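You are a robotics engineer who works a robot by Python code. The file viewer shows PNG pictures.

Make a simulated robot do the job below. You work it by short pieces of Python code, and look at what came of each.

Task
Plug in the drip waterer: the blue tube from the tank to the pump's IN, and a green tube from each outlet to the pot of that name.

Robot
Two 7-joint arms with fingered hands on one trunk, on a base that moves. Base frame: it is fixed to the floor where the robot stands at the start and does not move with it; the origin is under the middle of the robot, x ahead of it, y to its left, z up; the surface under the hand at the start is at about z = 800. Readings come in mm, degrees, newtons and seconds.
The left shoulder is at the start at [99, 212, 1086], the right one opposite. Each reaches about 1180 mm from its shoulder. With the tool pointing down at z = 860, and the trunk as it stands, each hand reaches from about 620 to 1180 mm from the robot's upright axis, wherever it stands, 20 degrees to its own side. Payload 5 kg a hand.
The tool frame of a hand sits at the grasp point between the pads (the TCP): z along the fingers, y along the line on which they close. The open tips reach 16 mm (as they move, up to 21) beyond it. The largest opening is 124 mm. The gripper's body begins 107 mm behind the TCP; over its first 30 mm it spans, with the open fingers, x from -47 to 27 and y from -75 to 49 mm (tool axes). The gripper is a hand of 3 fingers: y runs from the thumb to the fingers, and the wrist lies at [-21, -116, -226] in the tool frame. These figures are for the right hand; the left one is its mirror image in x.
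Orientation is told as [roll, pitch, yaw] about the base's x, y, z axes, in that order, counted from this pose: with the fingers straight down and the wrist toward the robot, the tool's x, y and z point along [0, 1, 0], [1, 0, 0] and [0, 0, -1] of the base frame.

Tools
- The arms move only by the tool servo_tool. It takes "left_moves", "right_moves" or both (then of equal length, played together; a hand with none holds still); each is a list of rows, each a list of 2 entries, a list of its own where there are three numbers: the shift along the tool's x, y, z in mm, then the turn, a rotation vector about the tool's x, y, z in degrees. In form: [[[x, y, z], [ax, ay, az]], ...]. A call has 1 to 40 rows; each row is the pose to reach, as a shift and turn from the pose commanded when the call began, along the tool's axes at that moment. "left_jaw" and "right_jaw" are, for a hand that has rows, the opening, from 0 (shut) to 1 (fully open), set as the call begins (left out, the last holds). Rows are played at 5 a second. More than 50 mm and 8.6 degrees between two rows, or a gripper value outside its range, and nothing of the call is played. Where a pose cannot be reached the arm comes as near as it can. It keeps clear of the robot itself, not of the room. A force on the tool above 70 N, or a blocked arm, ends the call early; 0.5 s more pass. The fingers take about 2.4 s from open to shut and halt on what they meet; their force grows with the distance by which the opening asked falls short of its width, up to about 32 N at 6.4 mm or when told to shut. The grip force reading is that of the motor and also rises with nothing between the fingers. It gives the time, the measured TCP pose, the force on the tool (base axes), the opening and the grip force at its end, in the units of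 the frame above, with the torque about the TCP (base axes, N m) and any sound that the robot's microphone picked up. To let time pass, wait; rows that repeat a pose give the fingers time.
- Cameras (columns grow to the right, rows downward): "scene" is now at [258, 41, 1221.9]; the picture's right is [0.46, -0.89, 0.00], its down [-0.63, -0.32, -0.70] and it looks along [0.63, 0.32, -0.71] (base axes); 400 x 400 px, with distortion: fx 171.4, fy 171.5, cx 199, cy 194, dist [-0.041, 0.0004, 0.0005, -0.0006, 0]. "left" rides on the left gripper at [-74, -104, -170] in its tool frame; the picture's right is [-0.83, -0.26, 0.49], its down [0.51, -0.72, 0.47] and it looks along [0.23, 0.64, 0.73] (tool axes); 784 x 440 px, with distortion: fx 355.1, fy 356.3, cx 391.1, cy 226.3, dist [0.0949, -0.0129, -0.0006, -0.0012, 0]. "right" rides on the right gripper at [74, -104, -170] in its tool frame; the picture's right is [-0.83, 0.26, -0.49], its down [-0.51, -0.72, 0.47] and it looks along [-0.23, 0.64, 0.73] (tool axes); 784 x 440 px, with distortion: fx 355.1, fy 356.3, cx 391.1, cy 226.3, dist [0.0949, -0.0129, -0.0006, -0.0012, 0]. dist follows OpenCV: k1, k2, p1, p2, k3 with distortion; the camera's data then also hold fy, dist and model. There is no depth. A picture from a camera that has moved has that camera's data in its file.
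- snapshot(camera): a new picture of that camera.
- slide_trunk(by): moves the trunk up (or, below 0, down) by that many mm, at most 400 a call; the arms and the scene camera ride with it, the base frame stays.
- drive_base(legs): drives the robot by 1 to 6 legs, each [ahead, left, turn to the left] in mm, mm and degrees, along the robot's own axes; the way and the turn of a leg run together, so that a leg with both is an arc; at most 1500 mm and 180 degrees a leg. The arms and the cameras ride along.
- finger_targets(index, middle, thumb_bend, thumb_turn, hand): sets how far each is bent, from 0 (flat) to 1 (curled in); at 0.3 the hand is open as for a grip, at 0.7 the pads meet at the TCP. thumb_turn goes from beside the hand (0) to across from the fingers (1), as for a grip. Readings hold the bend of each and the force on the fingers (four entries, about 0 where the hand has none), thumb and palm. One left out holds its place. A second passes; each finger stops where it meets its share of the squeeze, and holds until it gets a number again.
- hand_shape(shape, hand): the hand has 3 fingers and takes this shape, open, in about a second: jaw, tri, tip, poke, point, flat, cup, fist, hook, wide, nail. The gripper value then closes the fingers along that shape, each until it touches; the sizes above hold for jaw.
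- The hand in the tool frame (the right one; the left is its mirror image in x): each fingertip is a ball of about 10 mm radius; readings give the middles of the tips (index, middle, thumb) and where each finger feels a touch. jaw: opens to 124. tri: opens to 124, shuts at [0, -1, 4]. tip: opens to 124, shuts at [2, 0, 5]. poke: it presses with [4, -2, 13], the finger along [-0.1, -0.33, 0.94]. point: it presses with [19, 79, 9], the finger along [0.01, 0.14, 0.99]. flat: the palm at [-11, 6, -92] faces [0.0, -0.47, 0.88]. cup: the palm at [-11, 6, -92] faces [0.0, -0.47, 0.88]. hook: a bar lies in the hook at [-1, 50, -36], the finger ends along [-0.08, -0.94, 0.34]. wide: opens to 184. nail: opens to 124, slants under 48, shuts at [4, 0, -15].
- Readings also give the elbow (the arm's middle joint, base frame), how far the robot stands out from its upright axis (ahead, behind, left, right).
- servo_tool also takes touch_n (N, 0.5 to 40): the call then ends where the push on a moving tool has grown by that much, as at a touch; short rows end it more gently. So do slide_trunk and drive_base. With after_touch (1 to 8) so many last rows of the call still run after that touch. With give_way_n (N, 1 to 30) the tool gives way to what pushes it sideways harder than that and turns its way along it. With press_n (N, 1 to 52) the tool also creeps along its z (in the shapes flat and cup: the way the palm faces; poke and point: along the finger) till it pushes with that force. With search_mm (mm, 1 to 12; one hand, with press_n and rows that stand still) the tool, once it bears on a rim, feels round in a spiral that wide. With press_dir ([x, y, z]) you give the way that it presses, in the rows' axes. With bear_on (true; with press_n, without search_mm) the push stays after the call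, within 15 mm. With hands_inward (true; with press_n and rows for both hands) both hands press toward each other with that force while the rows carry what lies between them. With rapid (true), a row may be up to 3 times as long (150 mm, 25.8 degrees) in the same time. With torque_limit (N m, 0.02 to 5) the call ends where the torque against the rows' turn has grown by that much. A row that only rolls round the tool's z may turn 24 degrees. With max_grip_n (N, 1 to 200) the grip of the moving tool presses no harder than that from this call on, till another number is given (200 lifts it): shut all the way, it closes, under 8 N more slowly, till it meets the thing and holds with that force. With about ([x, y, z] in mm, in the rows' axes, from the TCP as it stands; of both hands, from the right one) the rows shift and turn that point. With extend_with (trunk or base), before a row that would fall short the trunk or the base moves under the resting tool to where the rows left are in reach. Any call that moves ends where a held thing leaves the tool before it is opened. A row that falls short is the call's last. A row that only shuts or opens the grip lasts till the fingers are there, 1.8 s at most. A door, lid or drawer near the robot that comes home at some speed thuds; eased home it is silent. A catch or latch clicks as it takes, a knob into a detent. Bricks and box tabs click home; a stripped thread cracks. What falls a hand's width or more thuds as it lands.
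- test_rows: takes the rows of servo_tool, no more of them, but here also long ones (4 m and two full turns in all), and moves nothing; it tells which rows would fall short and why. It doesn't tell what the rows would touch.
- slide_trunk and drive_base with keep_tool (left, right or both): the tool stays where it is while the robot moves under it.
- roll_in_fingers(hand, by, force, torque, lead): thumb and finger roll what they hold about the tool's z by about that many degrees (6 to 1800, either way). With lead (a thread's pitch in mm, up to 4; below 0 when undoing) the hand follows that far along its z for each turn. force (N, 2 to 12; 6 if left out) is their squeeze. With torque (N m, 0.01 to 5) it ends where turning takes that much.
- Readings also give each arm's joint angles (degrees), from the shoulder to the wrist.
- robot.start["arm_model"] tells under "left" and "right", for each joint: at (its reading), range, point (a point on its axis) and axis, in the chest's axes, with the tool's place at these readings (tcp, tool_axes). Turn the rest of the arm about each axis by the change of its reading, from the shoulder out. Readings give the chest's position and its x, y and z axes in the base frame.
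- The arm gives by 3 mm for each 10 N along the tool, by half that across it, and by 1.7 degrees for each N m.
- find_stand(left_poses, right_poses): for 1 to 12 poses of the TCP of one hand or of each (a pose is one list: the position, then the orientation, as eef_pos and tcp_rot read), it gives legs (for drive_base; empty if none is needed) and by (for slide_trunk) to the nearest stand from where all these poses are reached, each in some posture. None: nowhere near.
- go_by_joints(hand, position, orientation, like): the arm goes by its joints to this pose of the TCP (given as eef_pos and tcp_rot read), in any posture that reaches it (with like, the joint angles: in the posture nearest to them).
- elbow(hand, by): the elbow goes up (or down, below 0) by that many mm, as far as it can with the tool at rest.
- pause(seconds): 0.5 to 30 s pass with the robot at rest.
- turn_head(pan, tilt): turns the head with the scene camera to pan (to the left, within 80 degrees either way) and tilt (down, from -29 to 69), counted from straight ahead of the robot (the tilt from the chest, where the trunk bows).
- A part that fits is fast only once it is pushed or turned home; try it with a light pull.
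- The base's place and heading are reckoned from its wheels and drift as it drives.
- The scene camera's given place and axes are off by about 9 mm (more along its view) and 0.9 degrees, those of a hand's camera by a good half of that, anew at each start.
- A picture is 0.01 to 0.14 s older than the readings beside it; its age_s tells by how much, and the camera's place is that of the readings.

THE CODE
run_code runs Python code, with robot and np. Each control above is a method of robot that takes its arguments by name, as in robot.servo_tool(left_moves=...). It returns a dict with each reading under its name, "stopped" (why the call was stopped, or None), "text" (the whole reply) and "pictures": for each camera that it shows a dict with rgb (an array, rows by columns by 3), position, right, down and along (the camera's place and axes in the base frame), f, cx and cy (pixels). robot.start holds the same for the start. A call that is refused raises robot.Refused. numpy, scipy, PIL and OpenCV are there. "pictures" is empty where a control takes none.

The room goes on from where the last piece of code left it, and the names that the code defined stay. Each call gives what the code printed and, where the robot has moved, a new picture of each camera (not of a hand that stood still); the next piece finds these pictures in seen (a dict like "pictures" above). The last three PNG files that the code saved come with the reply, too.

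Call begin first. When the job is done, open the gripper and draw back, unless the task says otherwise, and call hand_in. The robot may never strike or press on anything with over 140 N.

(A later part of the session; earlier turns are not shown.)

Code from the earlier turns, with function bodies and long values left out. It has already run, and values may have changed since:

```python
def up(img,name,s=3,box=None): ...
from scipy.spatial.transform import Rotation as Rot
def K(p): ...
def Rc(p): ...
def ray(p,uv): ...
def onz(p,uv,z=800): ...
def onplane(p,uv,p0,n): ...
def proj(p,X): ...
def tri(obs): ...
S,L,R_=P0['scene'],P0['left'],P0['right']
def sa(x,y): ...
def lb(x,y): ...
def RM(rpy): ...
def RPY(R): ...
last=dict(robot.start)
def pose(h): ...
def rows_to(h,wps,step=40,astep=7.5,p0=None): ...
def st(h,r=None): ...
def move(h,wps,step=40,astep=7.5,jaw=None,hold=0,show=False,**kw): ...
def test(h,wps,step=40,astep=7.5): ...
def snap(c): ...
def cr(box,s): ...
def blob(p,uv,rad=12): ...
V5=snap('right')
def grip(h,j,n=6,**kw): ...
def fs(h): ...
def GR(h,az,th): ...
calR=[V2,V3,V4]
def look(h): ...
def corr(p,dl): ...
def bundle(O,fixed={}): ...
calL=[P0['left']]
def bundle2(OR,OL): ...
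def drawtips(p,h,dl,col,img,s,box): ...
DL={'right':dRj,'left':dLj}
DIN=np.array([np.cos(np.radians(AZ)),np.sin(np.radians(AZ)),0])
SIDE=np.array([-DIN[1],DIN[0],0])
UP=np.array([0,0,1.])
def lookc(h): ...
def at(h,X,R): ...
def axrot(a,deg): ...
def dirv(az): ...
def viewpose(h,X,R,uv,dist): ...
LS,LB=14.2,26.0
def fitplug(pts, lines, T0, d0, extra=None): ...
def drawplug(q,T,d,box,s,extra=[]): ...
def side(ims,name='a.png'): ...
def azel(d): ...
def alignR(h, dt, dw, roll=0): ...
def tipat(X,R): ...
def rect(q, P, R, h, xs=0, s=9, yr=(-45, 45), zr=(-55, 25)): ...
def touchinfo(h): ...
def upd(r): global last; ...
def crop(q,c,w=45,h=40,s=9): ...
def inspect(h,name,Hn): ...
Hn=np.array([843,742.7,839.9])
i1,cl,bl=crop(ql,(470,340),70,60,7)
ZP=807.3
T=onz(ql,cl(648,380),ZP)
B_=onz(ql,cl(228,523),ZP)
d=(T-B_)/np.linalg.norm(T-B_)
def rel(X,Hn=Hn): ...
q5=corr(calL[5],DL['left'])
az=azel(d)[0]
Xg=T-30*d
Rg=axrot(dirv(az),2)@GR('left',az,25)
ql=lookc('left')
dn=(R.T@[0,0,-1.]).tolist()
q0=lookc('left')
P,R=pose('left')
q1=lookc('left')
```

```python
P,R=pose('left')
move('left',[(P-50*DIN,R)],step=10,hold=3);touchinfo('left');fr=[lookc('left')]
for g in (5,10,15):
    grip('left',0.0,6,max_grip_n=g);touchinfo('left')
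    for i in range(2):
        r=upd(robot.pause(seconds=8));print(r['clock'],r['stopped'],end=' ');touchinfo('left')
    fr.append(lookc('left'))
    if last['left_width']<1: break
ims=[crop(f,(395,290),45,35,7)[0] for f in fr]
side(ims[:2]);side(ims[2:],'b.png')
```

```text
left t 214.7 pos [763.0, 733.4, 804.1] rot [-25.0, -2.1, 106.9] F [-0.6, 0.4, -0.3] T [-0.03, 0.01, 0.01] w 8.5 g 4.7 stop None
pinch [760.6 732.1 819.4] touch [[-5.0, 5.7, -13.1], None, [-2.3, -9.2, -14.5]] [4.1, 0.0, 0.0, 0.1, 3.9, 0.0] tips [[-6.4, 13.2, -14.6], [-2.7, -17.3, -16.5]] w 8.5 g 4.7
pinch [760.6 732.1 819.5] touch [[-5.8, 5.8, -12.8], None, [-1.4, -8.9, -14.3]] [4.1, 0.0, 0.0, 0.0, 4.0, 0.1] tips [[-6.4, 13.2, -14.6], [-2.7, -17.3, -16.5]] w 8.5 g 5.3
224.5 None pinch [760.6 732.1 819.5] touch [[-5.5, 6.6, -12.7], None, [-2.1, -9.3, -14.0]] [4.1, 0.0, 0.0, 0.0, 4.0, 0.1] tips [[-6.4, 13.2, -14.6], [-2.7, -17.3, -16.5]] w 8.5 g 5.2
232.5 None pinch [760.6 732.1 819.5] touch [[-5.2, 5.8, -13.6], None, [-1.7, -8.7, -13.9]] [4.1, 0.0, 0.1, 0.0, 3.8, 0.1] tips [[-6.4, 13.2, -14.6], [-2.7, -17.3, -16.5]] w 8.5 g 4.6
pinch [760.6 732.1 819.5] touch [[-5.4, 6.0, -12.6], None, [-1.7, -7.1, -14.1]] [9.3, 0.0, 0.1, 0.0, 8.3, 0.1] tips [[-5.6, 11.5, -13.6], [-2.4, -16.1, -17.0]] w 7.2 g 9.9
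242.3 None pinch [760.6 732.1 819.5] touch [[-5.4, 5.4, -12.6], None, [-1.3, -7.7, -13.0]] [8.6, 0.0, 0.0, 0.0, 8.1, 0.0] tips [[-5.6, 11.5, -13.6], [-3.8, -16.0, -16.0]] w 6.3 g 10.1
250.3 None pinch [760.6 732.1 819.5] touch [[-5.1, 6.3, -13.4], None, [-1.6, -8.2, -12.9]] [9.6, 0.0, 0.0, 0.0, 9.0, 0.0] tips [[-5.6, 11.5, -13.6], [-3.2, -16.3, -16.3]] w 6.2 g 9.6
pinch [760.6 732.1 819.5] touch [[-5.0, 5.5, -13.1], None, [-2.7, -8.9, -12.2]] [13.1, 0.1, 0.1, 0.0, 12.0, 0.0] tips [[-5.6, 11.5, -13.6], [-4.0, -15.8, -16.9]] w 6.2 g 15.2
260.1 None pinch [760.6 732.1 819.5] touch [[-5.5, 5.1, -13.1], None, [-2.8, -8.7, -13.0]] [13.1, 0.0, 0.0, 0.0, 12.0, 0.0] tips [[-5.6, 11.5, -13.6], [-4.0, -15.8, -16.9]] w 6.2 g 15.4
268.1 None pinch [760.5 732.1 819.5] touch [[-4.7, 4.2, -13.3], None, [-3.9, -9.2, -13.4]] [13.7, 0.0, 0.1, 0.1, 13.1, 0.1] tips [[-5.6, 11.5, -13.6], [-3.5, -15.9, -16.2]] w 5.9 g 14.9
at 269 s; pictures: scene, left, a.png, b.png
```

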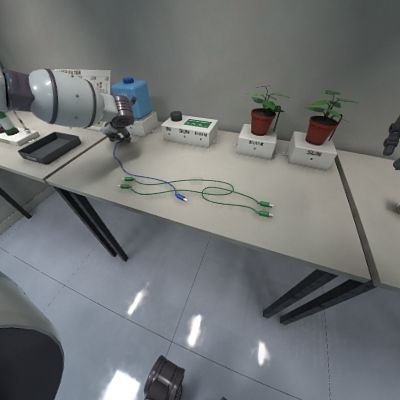

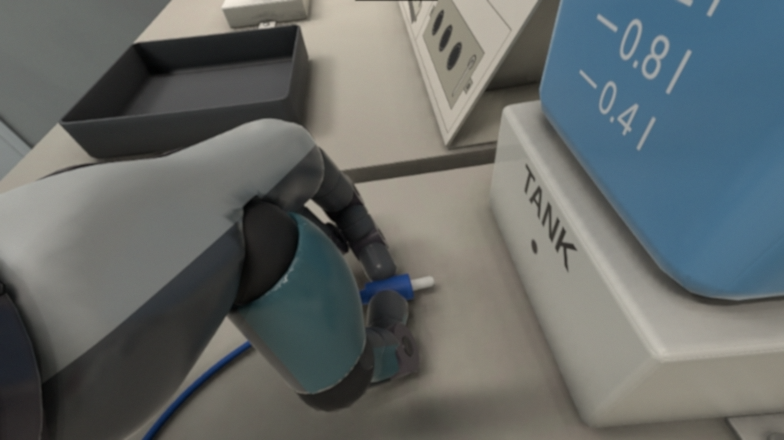

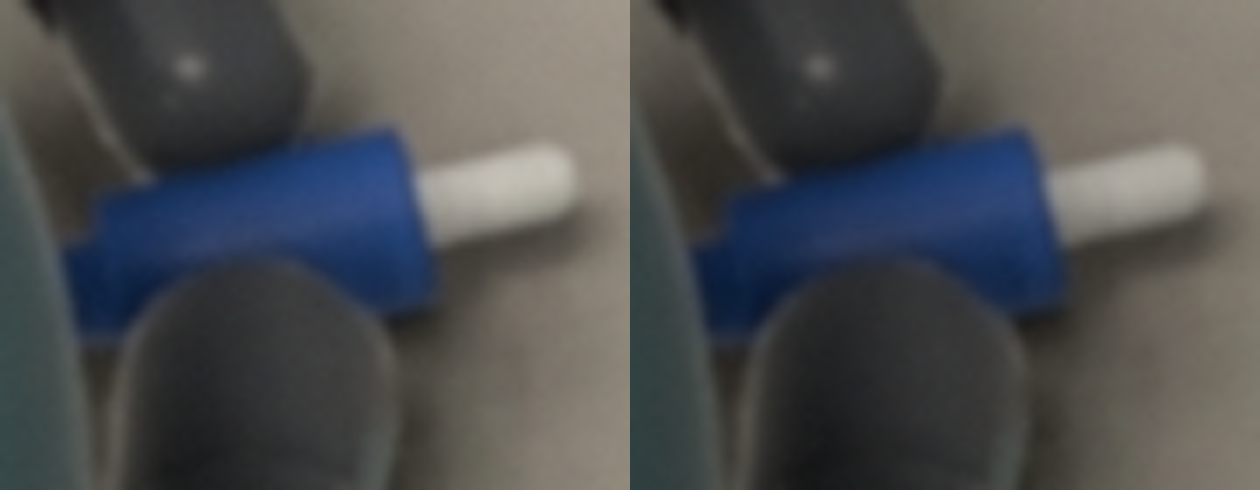

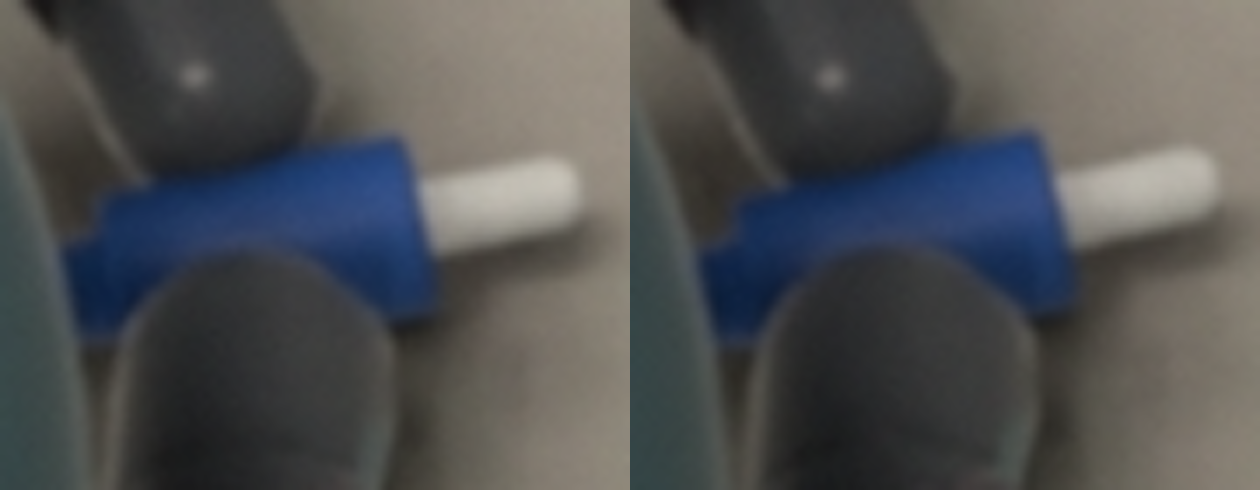

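```python
ql=fr[-1];_,cl,bl=crop(ql,(395,290),45,35,7)
P,R=ql['tcp']
def owncam(h,q,tipuv,axuv,th,through):
    # plug axis from the hand's own camera: passes near 'through' (tool), lean th assumed
    P,R=q['tcp'];sx=-1 if h=='left' else 1
    d0=R@np.array([sx*np.cos(np.radians(th)),0,np.sin(np.radians(th))]);X0=P+R@through
    def ex(T,d):
        e=X0-T;e=e-d*(e@d);dt=R.T@d
        return list(e*0.5)+[(np.degrees(np.arctan2(dt[2],sx*dt[0]))-th)*0.3]
    T,d=fitplug([(q,tipuv,0)],[(q,u) for u in axuv],X0+30*d0,d0,ex)
    return R.T@(T-P),R.T@d
Tt,dt=owncam('left',ql,cl(585,180),[cl(440,212),cl(410,224),cl(110,275)],25,np.array([-2.5,-2,-11.]));print(Tt,dt.round(3).tolist())
Ri=alignR('left',dt,DIN);print(RPY(Ri))
move('left',[tipat(Hn-40*DIN,Ri)],step=10,hold=2);touchinfo('left')
for rpy in [(0,-30,75),(10,-30,80)]:
    Pv,Rv,cam=viewpose('right',Hn-25*DIN,RM(rpy),(290,190),450);print(Pv,cam)
    test('right',[((720,100,980),RM((0,-20,60))),(Pv,Rv)])
```

```text
res [0.1, 0.5, 0.09, -0.74, 0.53, 0.0, 0.0, 0.22, -1.12, -0.72, 0.0] off [0. 0.]
[-30.3  -2.5   0.5] [-0.902, -0.095, 0.421]
[-25.   -0.  102.8]
left t 269.7 pos [775.2, 733.4, 828.9] rot [-24.9, -0.2, 102.9] F [0.8, 0.0, -0.6] T [0.04, -0.03, -0.01] w 5.9 g 14.7 stop None
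pinch [772.6 732.7 844.2] touch [[-4.7, 4.9, -12.9], None, [-2.5, -9.2, -12.9]] [13.7, 0.1, 0.0, 0.1, 13.0, 0.0] tips [[-5.6, 11.5, -13.6], [-3.5, -15.9, -16.2]] w 5.9 g 14.7
[848.8 485.1 916.9] [ 732.3  332.2 1010.9]
every row is in reach
right fingertips at the last pose, as now bent (base frame): [[854.0, 507.0, 926.0], [854.0, 450.0, 964.0], [844.0, 464.0, 901.0]]
[902.9 492.9 900.1] [ 829.5  320.2 1002.8]
right hand would fall short: row 20 (row 20: joint 2 at its end (1 is at the shoulder); short by 37.0 mm and 2.0 degrees; no clear posture reaches the last pose from here; it does with the base 100.0 mm ahead and 0.0 to the left and the trunk moved by -150.0; with extend_with the robot looks for a place from which the rows are in reach)
right fingertips at the last pose, as now bent (base frame): [[905.0, 515.0, 910.0], [920.0, 458.0, 945.0], [899.0, 471.0, 885.0]]
at 270 s; pictures: scene, left
```

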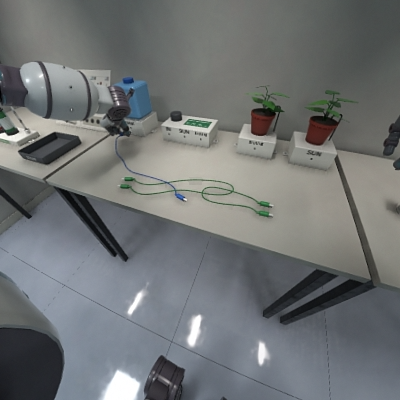

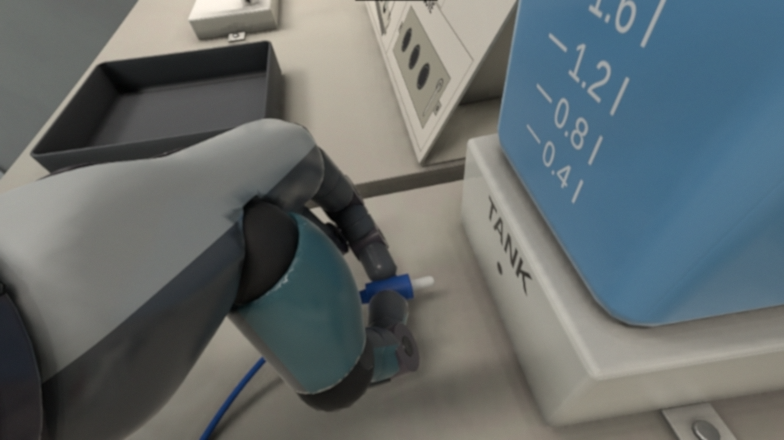

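```python
Pv,Rv,cam=viewpose('right',Hn-25*DIN,RM((0,-38,70)),(290,190),440);print(Pv,cam,Pv+Rv@np.array([-21,-116,-226]))
test('right',[((720,100,980),RM((0,-20,60))),(Pv,Rv)])
move('right',[((720,100,980),RM((0,-20,60))),(Pv,Rv)])
qr=lookc('right');ql=lookc('left');touchinfo('left')
i1,cl,bl=crop(ql,(440,285),75,40,8);i2,c_,br=crop(qr,proj(qr,Hn-30*DIN),45,35,12);side([i1],'a.png');side([i2],'b.png')
```

```text
[826.5 484.8 880.6] [693.2 331.9 948.9] [767.4 260.9 987.3]
every row is in reach
right fingertips at the last pose, as now bent (base frame): [[833.0, 505.0, 893.0], [826.0, 444.0, 923.0], [821.0, 466.0, 862.0]]
right t 274.2 pos [826.0, 481.9, 881.5] rot [0.2, -38.0, 69.9] F [-0.8, 0.2, 0.0] T [0.03, -0.01, 0.02] w 30.8 g 0.1 stop None
pinch [772.3 732.9 843.8] touch [[-5.4, 4.9, -12.3], None, [-4.2, -9.5, -13.3]] [13.7, 0.0, 0.1, 0.0, 13.0, 0.0] tips [[-5.6, 11.5, -13.6], [-3.5, -15.9, -16.2]] w 5.9 g 15.2
at 275 s; pictures: scene, right, a.png, b.png
```

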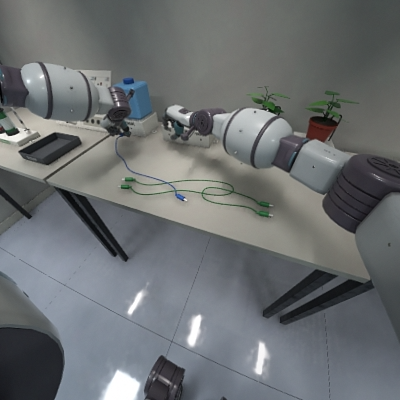

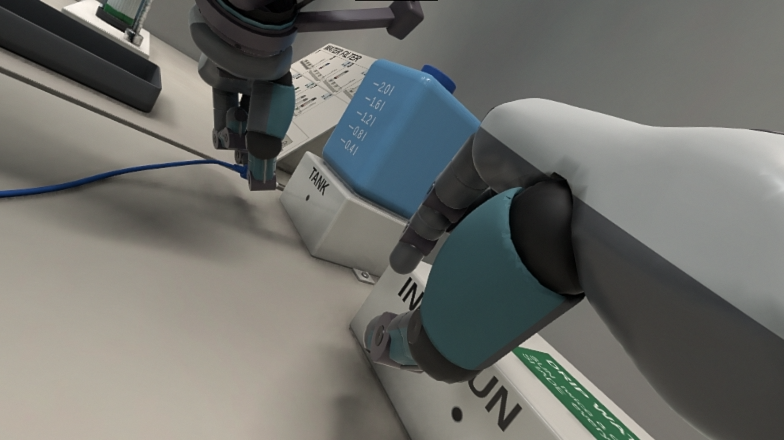

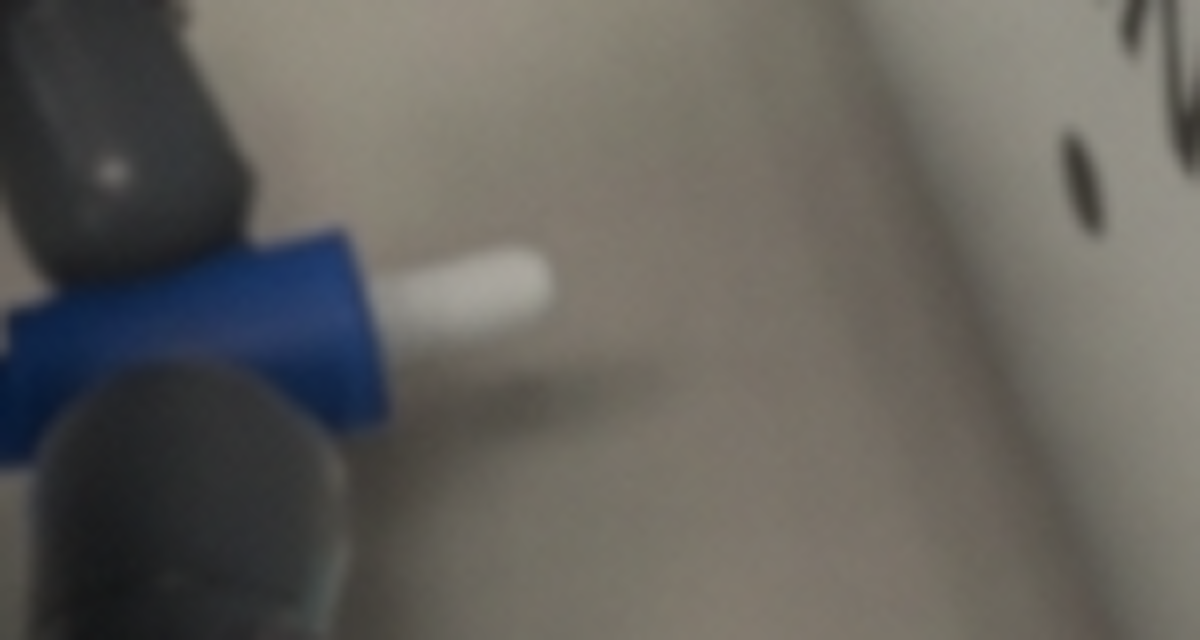

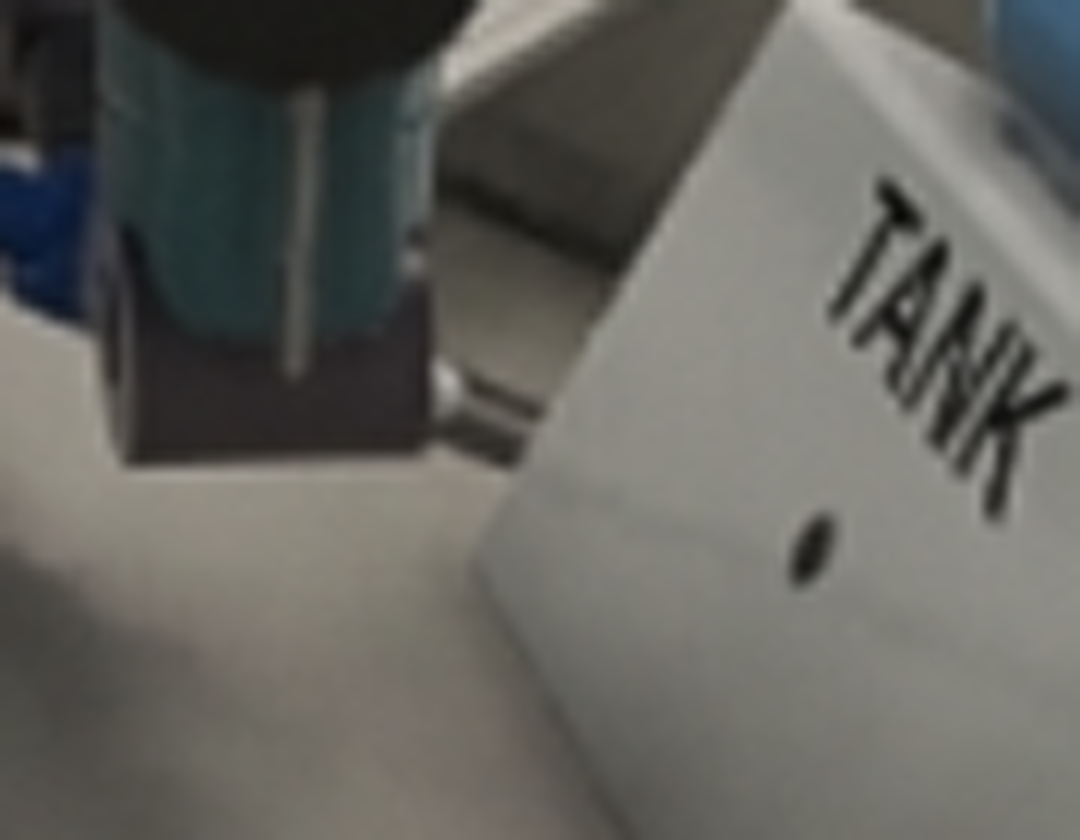

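```python
Hh,e=tri([(ql,blob(ql,cl(1083,185),9)),(qr,blob(qr,c_(812,550),6))]);print('hole',Hh,e)
Tp,e=tri([(ql,cl(550,279)),(qr,c_(458,395))]);print('tip',Tp,e,rel(Tp,Hh))
P,R=ql['tcp'];print('model tip',P+R@Tt,rel(P+R@Tt,Hh))
side([drawplug(qr,P+R@Tt,R@dt,(225,150,320,215),12,[Hh])],'a.png');side([drawplug(ql,P+R@Tt,R@dt,(345,250,515,320),8,[Hh])],'b.png')
```

```text
hole [844.  745.  838.4] [0.1, 0.1]
tip [804.1 740.1 838.8] [0.3, 0.3] [-40.2   0.3   0.3]
model tip [802.5 737.3 840.8] [-42.2  -2.3   2.4]
at 275 s; pictures: a.png, b.png
```

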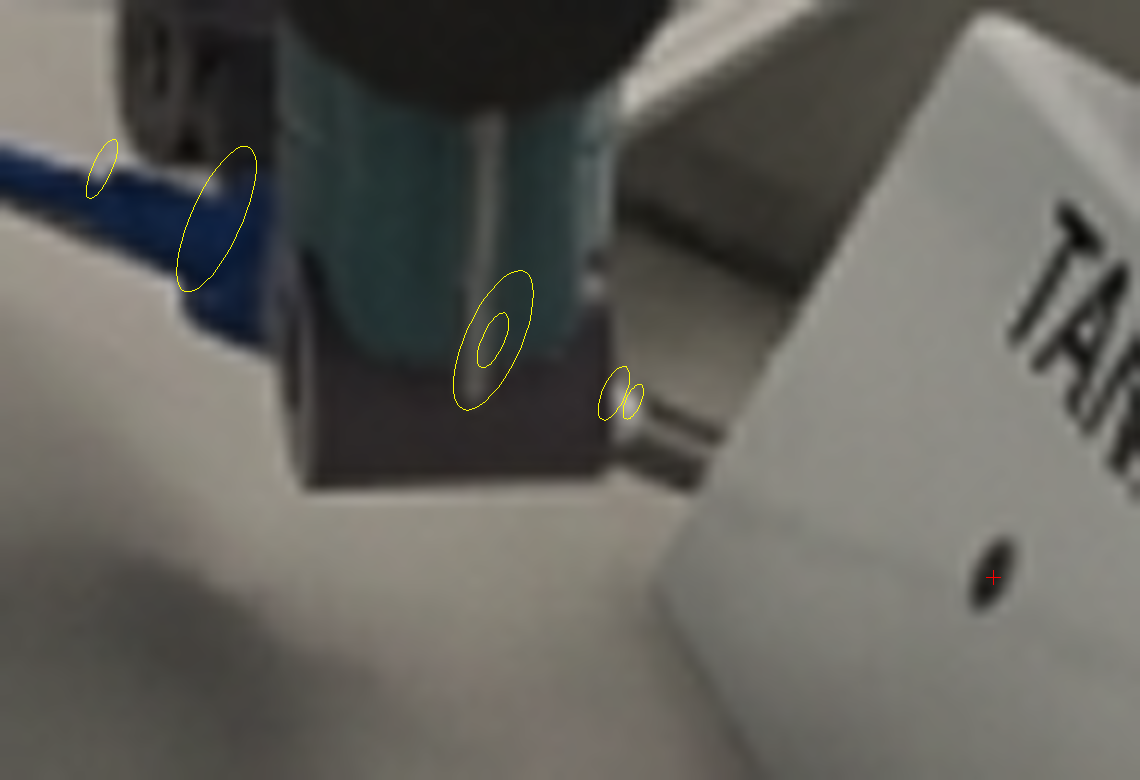

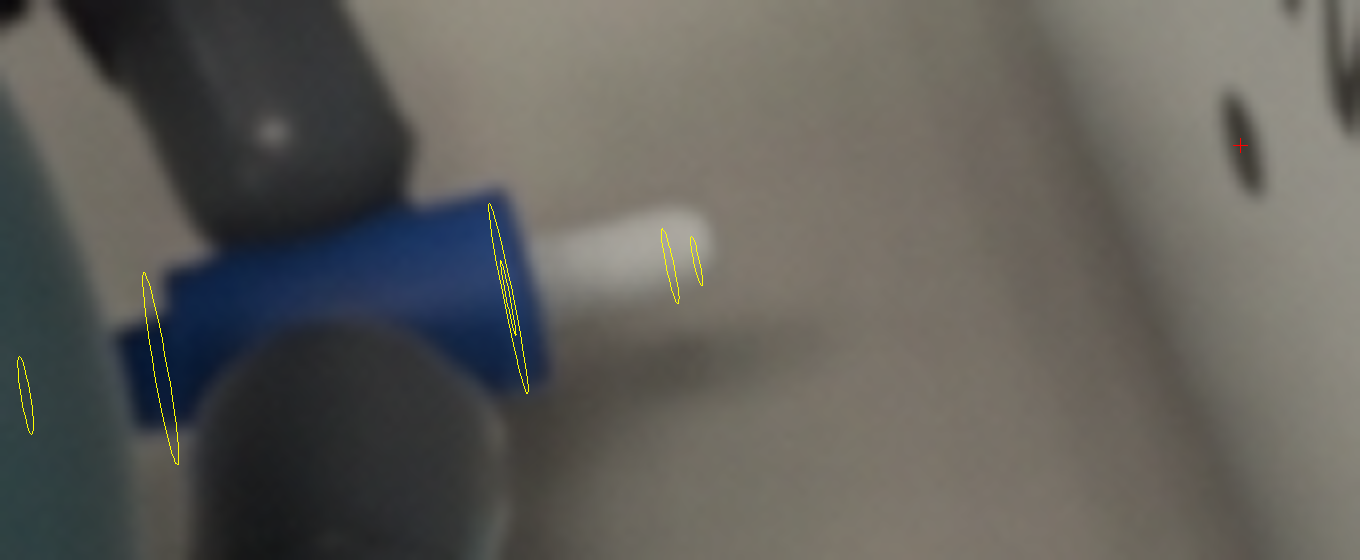

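```python
c2=cr((225,150),12);c3=cr((345,250),8)
T,d=fitplug([(ql,cl(552,279),0),(qr,c_(458,395),0),(qr,c2(215,255),LS+LB)],[(ql,c3(525,283)),(ql,c3(135,385)),(qr,c2(110,205))],Tp,DIN)
Tt=R.T@(T-P);dt=R.T@d;print(azel(d),Tt,dt.round(3).tolist(),rel(T,Hh))
Ri=alignR('left',dt,DIN);Hn=Hh
move('left',[tipat(Hn-7*DIN,Ri)],step=8,hold=2);touchinfo('left')
qr=lookc('right');ql=lookc('left');P,R=ql['tcp']
side([drawplug(qr,P+R@Tt,R@dt,(260,160,330,215),12,[Hh])],'a.png');side([drawplug(ql,P+R@Tt,R@dt,(360,250,470,320),10,[Hh])],'b.png')
```

```text
res [-0.05, -0.09, -0.25, -0.16, 0.39, -0.18, 0.28, -0.17, 0.34, 0.1, -0.18] off [ 0.6 -1.2]
(np.float64(9.9), np.float64(1.4)) [-31.8  -1.    1.4] [-0.916, -0.052, 0.399] [-40.6  -0.6   2.2]
left t 276.7 pos [808.1, 740.1, 827.2] rot [-23.6, 0.1, 100.3] F [0.1, -0.9, -0.4] T [-0.01, 0.01, 0.03] w 5.9 g 15.1 stop None
pinch [805.8 739.7 842.5] touch [[-4.5, 5.4, -11.9], None, [-3.6, -9.2, -13.2]] [13.7, 0.0, 0.0, 0.0, 13.0, 0.1] tips [[-5.6, 11.5, -13.6], [-3.5, -15.9, -16.2]] w 5.9 g 15.1
at 278 s; pictures: scene, left, a.png, b.png
```

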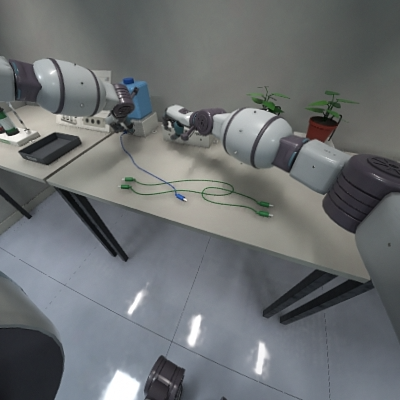

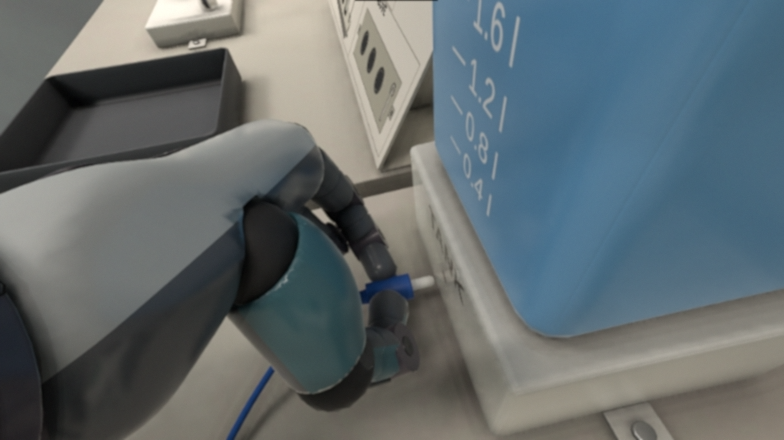

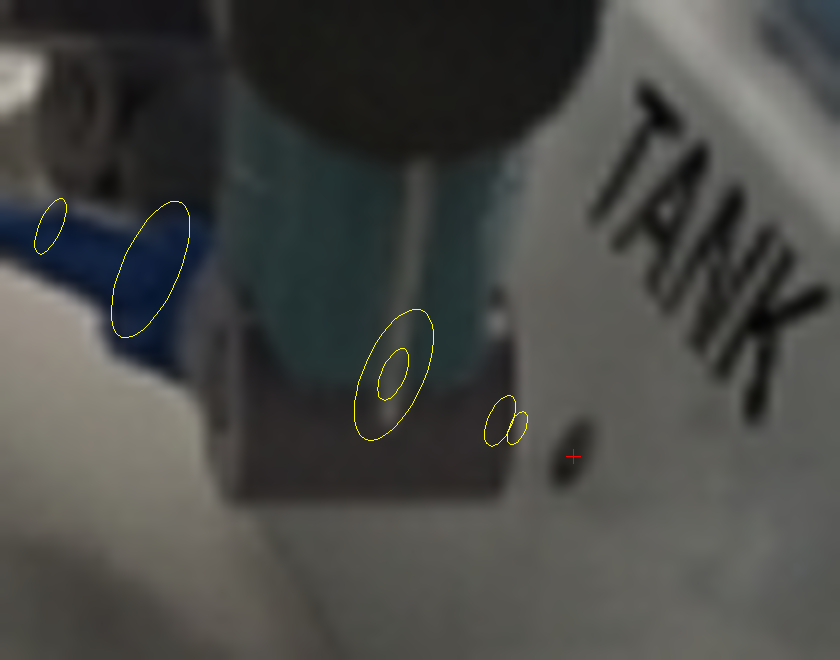

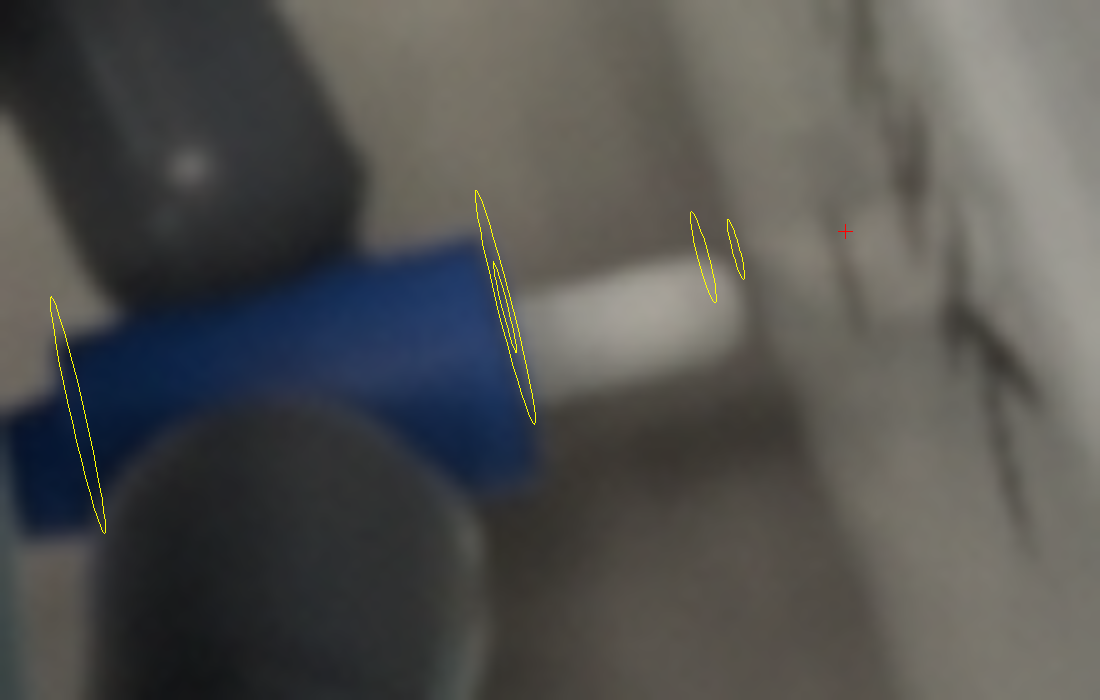

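```python
for i in range(4):
    r=robot.snapshot(camera='left');p=r['pictures']['left']
    if 'left_eef_pos' in r: P,R=np.array(r['left_eef_pos']),RM(r['left_tcp_rot'])
    else: P,R=pose('left')
    print('left_eef_pos' in r,P,RPY(R),R.T@(p['position']-P),np.round(Rot.from_matrix(R.T@Rc(p)).as_rotvec(degrees=True),2).tolist(),p['position'])
    upd(robot.pause(seconds=0.5));st('left')
for p in calL[1:]:
    P,R=p['tcp'];print(R.T@(p['position']-P),np.round(Rot.from_matrix(R.T@Rc(p)).as_rotvec(degrees=True),2).tolist())
for p in calR[3:]:
    P,R=p['tcp'];print(R.T@(p['position']-P),np.round(Rot.from_matrix(R.T@Rc(p)).as_rotvec(degrees=True),2).tolist())
```

```text
False [808.  740.2 827.3] [-23.6   0.1 100.3] [ -73.8 -104.1 -168.6] [-31.78, -48.9, -144.39] [ 826.7  638.1 1011.5]
left t 278.2 pos [808.0, 740.2, 827.3] rot [-23.6, 0.1, 100.4] F [-0.1, -0.3, -0.2] T [0.02, -0.01, -0.01] w 5.9 g 15.2 stop None
False [808.  740.2 827.3] [-23.6   0.1 100.4] [ -73.6 -104.1 -168.6] [-31.72, -48.84, -144.31] [ 826.7  638.1 1011.5]
left t 278.8 pos [807.9, 740.2, 827.3] rot [-23.6, 0.1, 100.4] F [-1.0, -0.4, -0.4] T [0.0, -0.03, -0.02] w 5.9 g 15.1 stop None
False [807.9 740.2 827.3] [-23.6   0.1 100.4] [ -73.7 -104.1 -168.6] [-31.72, -48.85, -144.31] [ 826.7  638.1 1011.5]
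left t 279.3 pos [808.0, 740.2, 827.3] rot [-23.6, 0.1, 100.4] F [-0.3, -0.6, 0.1] T [0.0, -0.01, -0.03] w 5.9 g 15.3 stop None
False [808.  740.2 827.3] [-23.6   0.1 100.4] [ -73.6 -104.1 -168.6] [-31.72, -48.85, -144.31] [ 826.7  638.1 1011.5]
left t 279.8 pos [808.0, 740.2, 827.3] rot [-23.6, 0.1, 100.3] F [-0.3, -0.5, -0.7] T [-0.02, 0.0, -0.01] w 5.9 g 14.9 stop None
[ -72.1 -103.6 -170.4] [-31.76, -48.76, -144.08]
[ -72.3 -104.  -169.7] [-31.79, -48.68, -144.29]
[ -73.2 -102.7 -168.6] [-31.87, -48.66, -144.35]
[ -73.6 -101.6 -170. ] [-32.02, -48.76, -143.99]
[ -73.6 -101.6 -170. ] [-31.7, -48.76, -144.25]
[ -73.4 -102.1 -168.3] [-31.79, -48.89, -144.11]
[  73.3 -103.3 -169.1] [-31.9, 49.02, 144.15]
[  74.4 -102.3 -168.5] [-31.64, 48.89, 144.3]
[  73.9 -103.6 -169.7] [-31.71, 48.82, 144.16]
[  74.2 -104.8 -168.9] [-31.76, 48.99, 144.15]
[  73.7 -102.  -170. ] [-31.86, 48.89, 144.36]
[  73.4 -102.6 -168.3] [-31.75, 48.86, 144.17]
[  73.8 -103.4 -170.4] [-31.92, 48.68, 144.16]
at 280 s; pictures: scene
```

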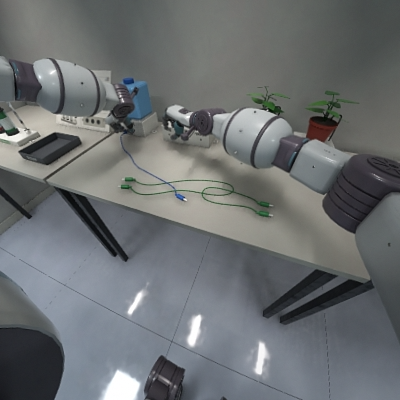

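```python
MOUNT={'left':(np.array([-73.5,-103.3,-169.5]),Rot.from_rotvec([-31.78,-48.82,-144.2],degrees=True).as_matrix()),
       'right':(np.array([73.5,-103.3,-169.5]),Rot.from_rotvec([-31.78,48.82,144.2],degrees=True).as_matrix())}
def tcp_from(h,p):
    t,M=MOUNT[h];R=Rc(p)@M.T;return np.array(p['position'])-R@t,R
def pose(h): return tcp_from(h,snap(h))
def look(h):
    upd(robot.pause(seconds=0.5)); p=snap(h); p['tcp']=tcp_from(h,p); return p
qr=lookc('right');ql=lookc('left');P,R=ql['tcp']
c4=cr((360,250),10)
# tip: keep its depth from the stereo view, take its direction from the own camera
tipuv=c4(738,300);o,dd=ray(ql,tipuv);Tw=o+dd*((P+R@Tt-o)@dd);print(R.T@(Tw-P),'rel hole',rel(Tw,Hn),proj(ql,Hn),c4(845,265))
side([drawplug(ql,Tw,R@dt,(360,250,470,320),10,[Hn])],'b.png')
```

```text
[-30.2  -2.5   1.9] rel hole [-7.2 -1.9 -1.5] [444.1 272.7] (444.05, 276.05)
at 281 s; pictures: scene, b.png
```

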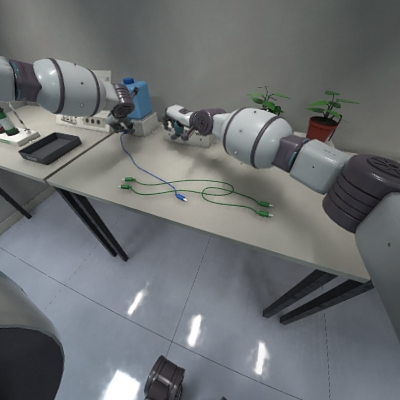

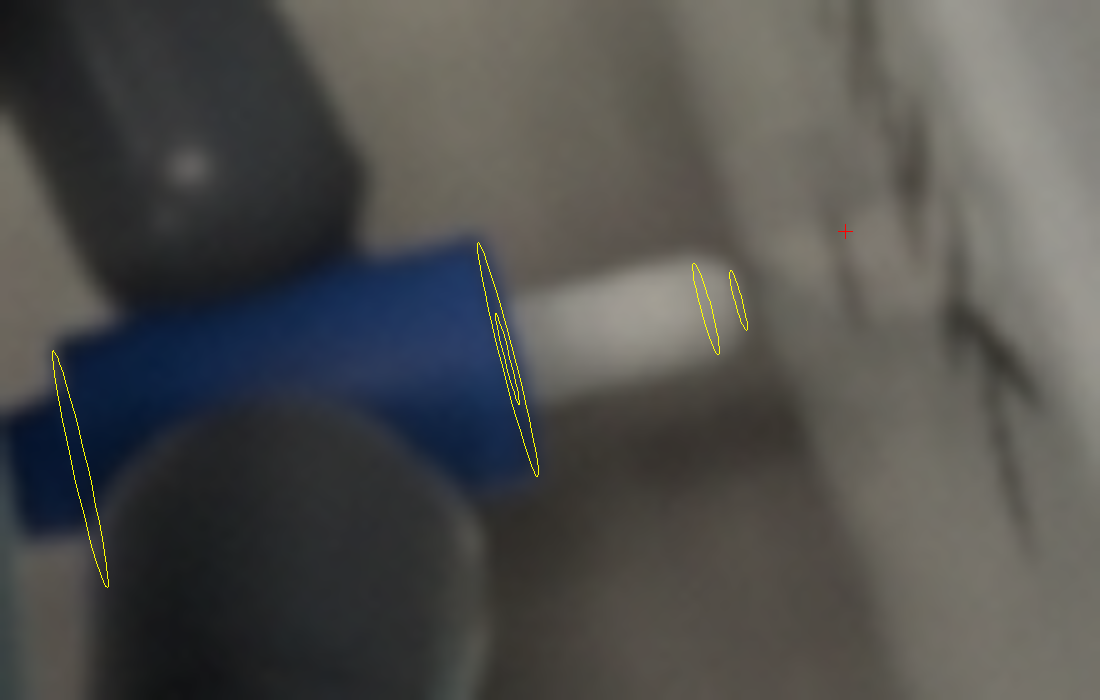

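```python
Tt=R.T@(Tw-P)
P,R=pose('left');P0_=P.copy()
move('left',[(P+0.6*SIDE+0.2*UP+4*DIN,R),(P+0.6*SIDE+0.2*UP+22*DIN,R)],step=1.5,touch_n=5)
def status(h):
    P,R=pose(h);print('tip rel',rel(P+R@Tt,Hn),'F',last[h+'_ft_force'],'w',last[h+'_width'],'g',last[h+'_gripper_force'],[l for l in last['text'].split('\n') if 'sound' in l or 'hear' in l or 'click' in l or 'micro' in l])
status('left');touchinfo('left')
qr=lookc('right');ql=lookc('left');side([crop(ql,(410,285),50,35,8)[0],crop(qr,(300,190),35,25,11)[0]])
```

```text
left t 283.1 pos [816.0, 741.0, 827.9] rot [-23.8, 0.1, 100.4] F [-1.1, -1.1, 0.5] T [0.01, -0.03, -0.01] w 6.1 g 15.1 stop stopped in row 9 (left hand): the force on the tool changed by as much as was asked; the commanded pose now lies on the row's line, as far along as the tool got
tip rel [ 0.4  0.2 -0.4] F [-1.1, -1.1, 0.5] w 6.1 g 15.1 []
pinch [813.7 742.1 843. ] touch [[-4.8, 4.6, -11.9], None, [-3.1, -8.6, -11.5]] [14.0, 0.1, 0.0, 0.0, 14.5, 0.2] tips [[-5.6, 11.5, -13.6], [-3.5, -15.9, -16.2]] w 6.1 g 15.1
at 284 s; pictures: scene, left, a.png
```

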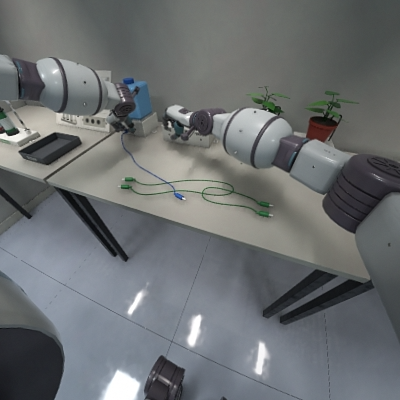

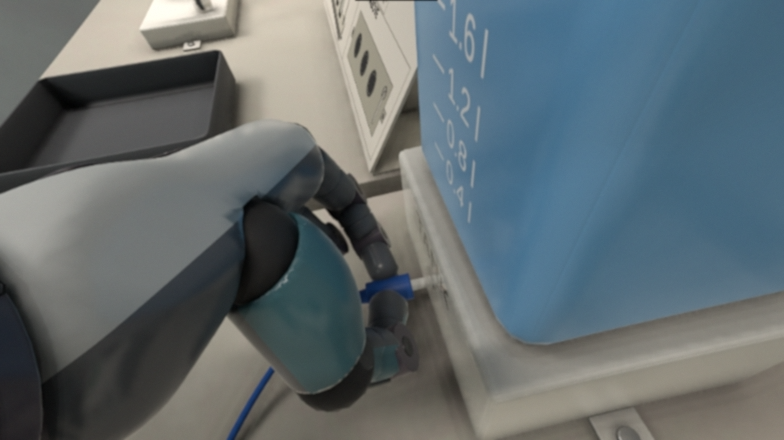

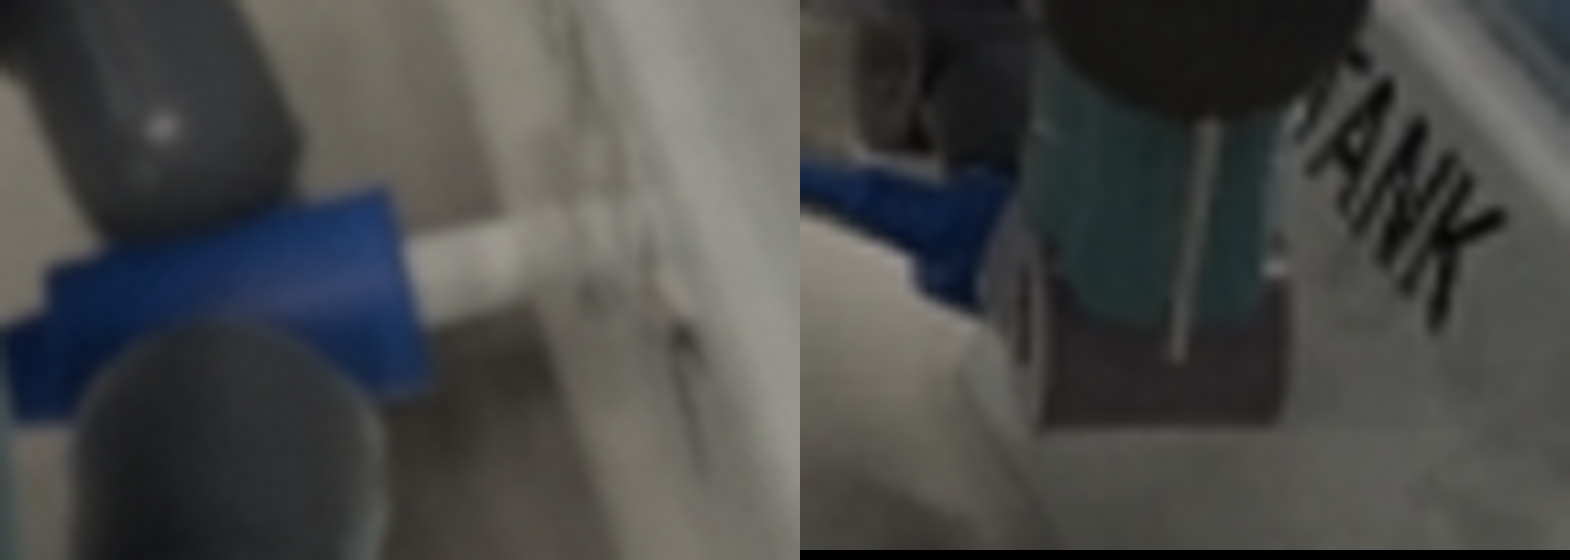

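```python
def press(h,n,rows=8,**kw):
    P,R=pose(h)
    r=upd(robot.servo_tool(**{h+'_moves':[[[0,0,0],[0,0,0]]]*rows},press_n=n,press_dir=(R.T@DIN).tolist(),**kw))
    F=np.array(r.get(h+'_mean force',r[h+'_ft_force']));print('F(along,side,up)',np.array([F@DIN,F@SIDE,F[2]]),r['stopped'],'|',r['text'].split('head pan, tilt')[1].split('\n',1)[-1][:400]);status(h);return r
press('left',4);touchinfo('left')
ql=lookc('left');side([crop(ql,(410,285),50,35,10)[0]])
```

```text
F(along,side,up) [-2.1 -1.3  0.4] None | : [27.1, 45.2]
tip rel [ 0.9 -1.6  0.4] F [-1.6, -2.5, 1.7] w 5.7 g 14.8 []
pinch [814.5 740.4 843.8] touch [[-6.2, 5.0, -10.9], None, [-7.2, -9.4, -10.7]] [13.1, 0.0, 0.1, 0.0, 14.2, 0.0] tips [[-6.8, 13.0, -14.1], [-3.5, -15.9, -16.2]] w 5.7 g 14.8
at 286 s; pictures: scene, a.png
```

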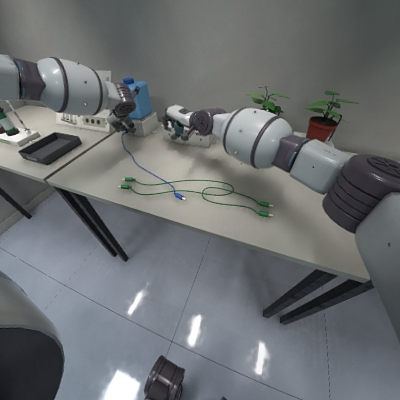

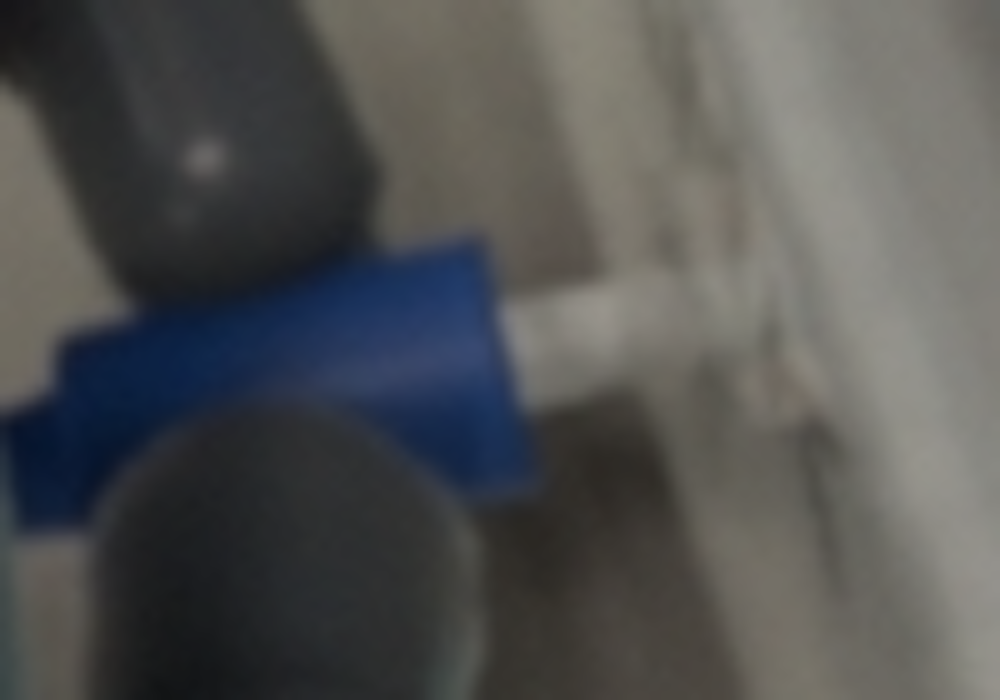

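```python
P,R=pose('left');move('left',[(P-0.5*SIDE+0.3*UP,R)])
press('left',6,10);touchinfo('left')
ql=lookc('left');side([crop(ql,(410,285),50,35,10)[0]])
```

```text
left t 286.7 pos [817.8, 740.7, 827.8] rot [-23.8, 0.1, 100.4] F [-2.2, -1.2, 0.0] T [-0.01, -0.02, -0.05] w 5.7 g 14.5 stop None
F(along,side,up) [-3.8 -2.2  0.5] None | : [27.1, 45.2]
tip rel [ 4.7 -0.9 -0.3] F [-3.8, -1.8, -0.3] w 5.5 g 14.9 []
pinch [818.1 741.6 843. ] touch [[-3.8, 5.3, -12.3], None, [-6.2, -9.0, -11.4]] [13.6, 0.1, 0.0, 0.0, 15.3, 0.0] tips [[-5.7, 11.2, -14.2], [-3.7, -15.7, -16.4]] w 5.5 g 14.9
at 290 s; pictures: scene, left, a.png
```

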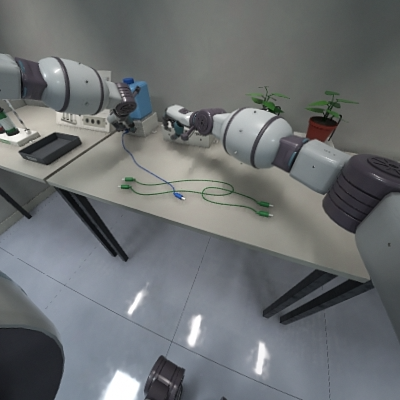

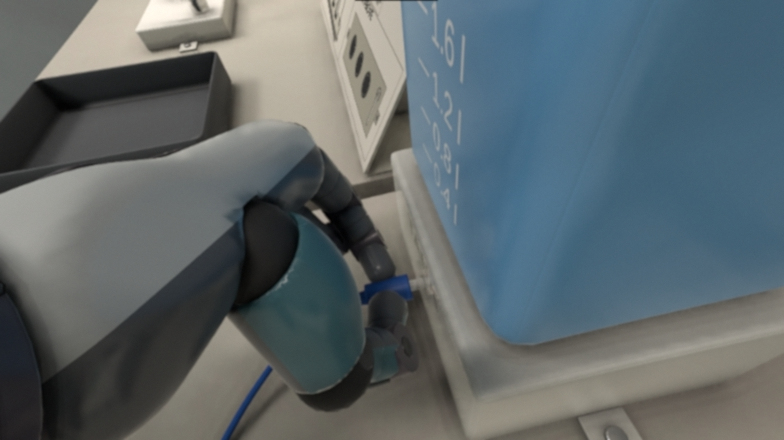

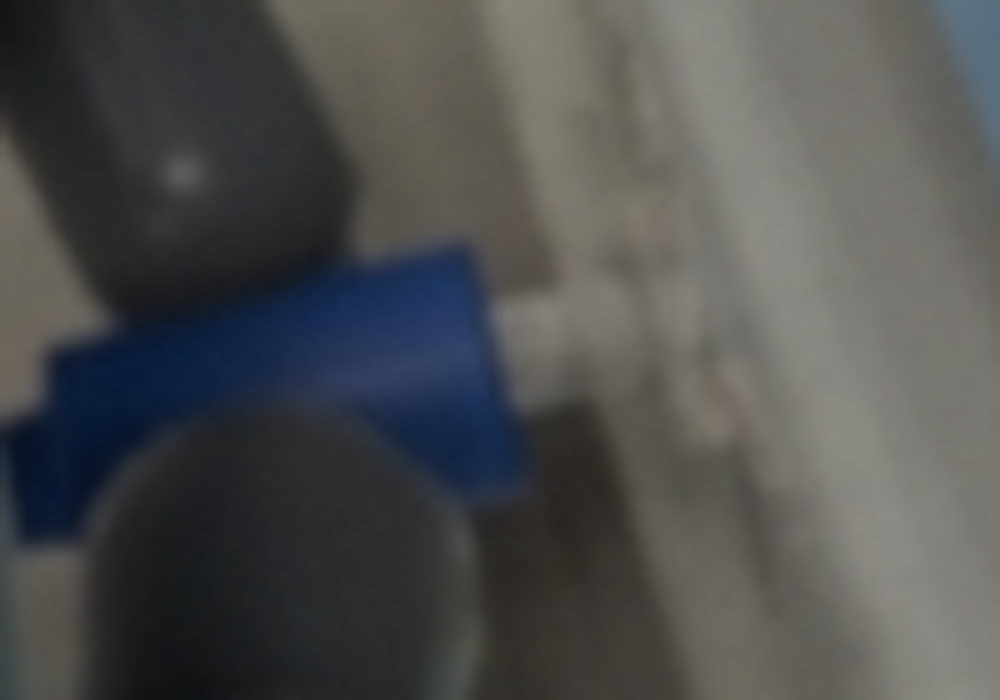

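```python
P,R=pose('left');move('left',[(P-0.8*SIDE+0.1*UP,R)])
press('left',8,12);touchinfo('left')
ql=lookc('left');side([crop(ql,(410,285),50,35,10)[0]])
```

```text
left t 289.8 pos [819.9, 740.4, 827.9] rot [-23.8, 0.1, 100.2] F [-2.5, -2.2, 0.9] T [0.02, -0.06, -0.08] w 5.5 g 15.0 stop None
F(along,side,up) [-5.4 -2.3  1.1] None | : [27.1, 45.2]
tip rel [ 8.2 -1.3 -0.1] F [-7.8, -4.7, 1.7] w 5.6 g 15.0 []
pinch [821.7 741.6 843.2] touch [[-3.8, 5.0, -12.4], None, [-5.9, -8.8, -11.2]] [13.4, 0.1, 0.1, 0.0, 15.9, 0.0] tips [[-5.7, 11.2, -14.2], [-3.6, -16.2, -15.4]] w 5.6 g 15.0
at 293 s; pictures: scene, left, a.png
```

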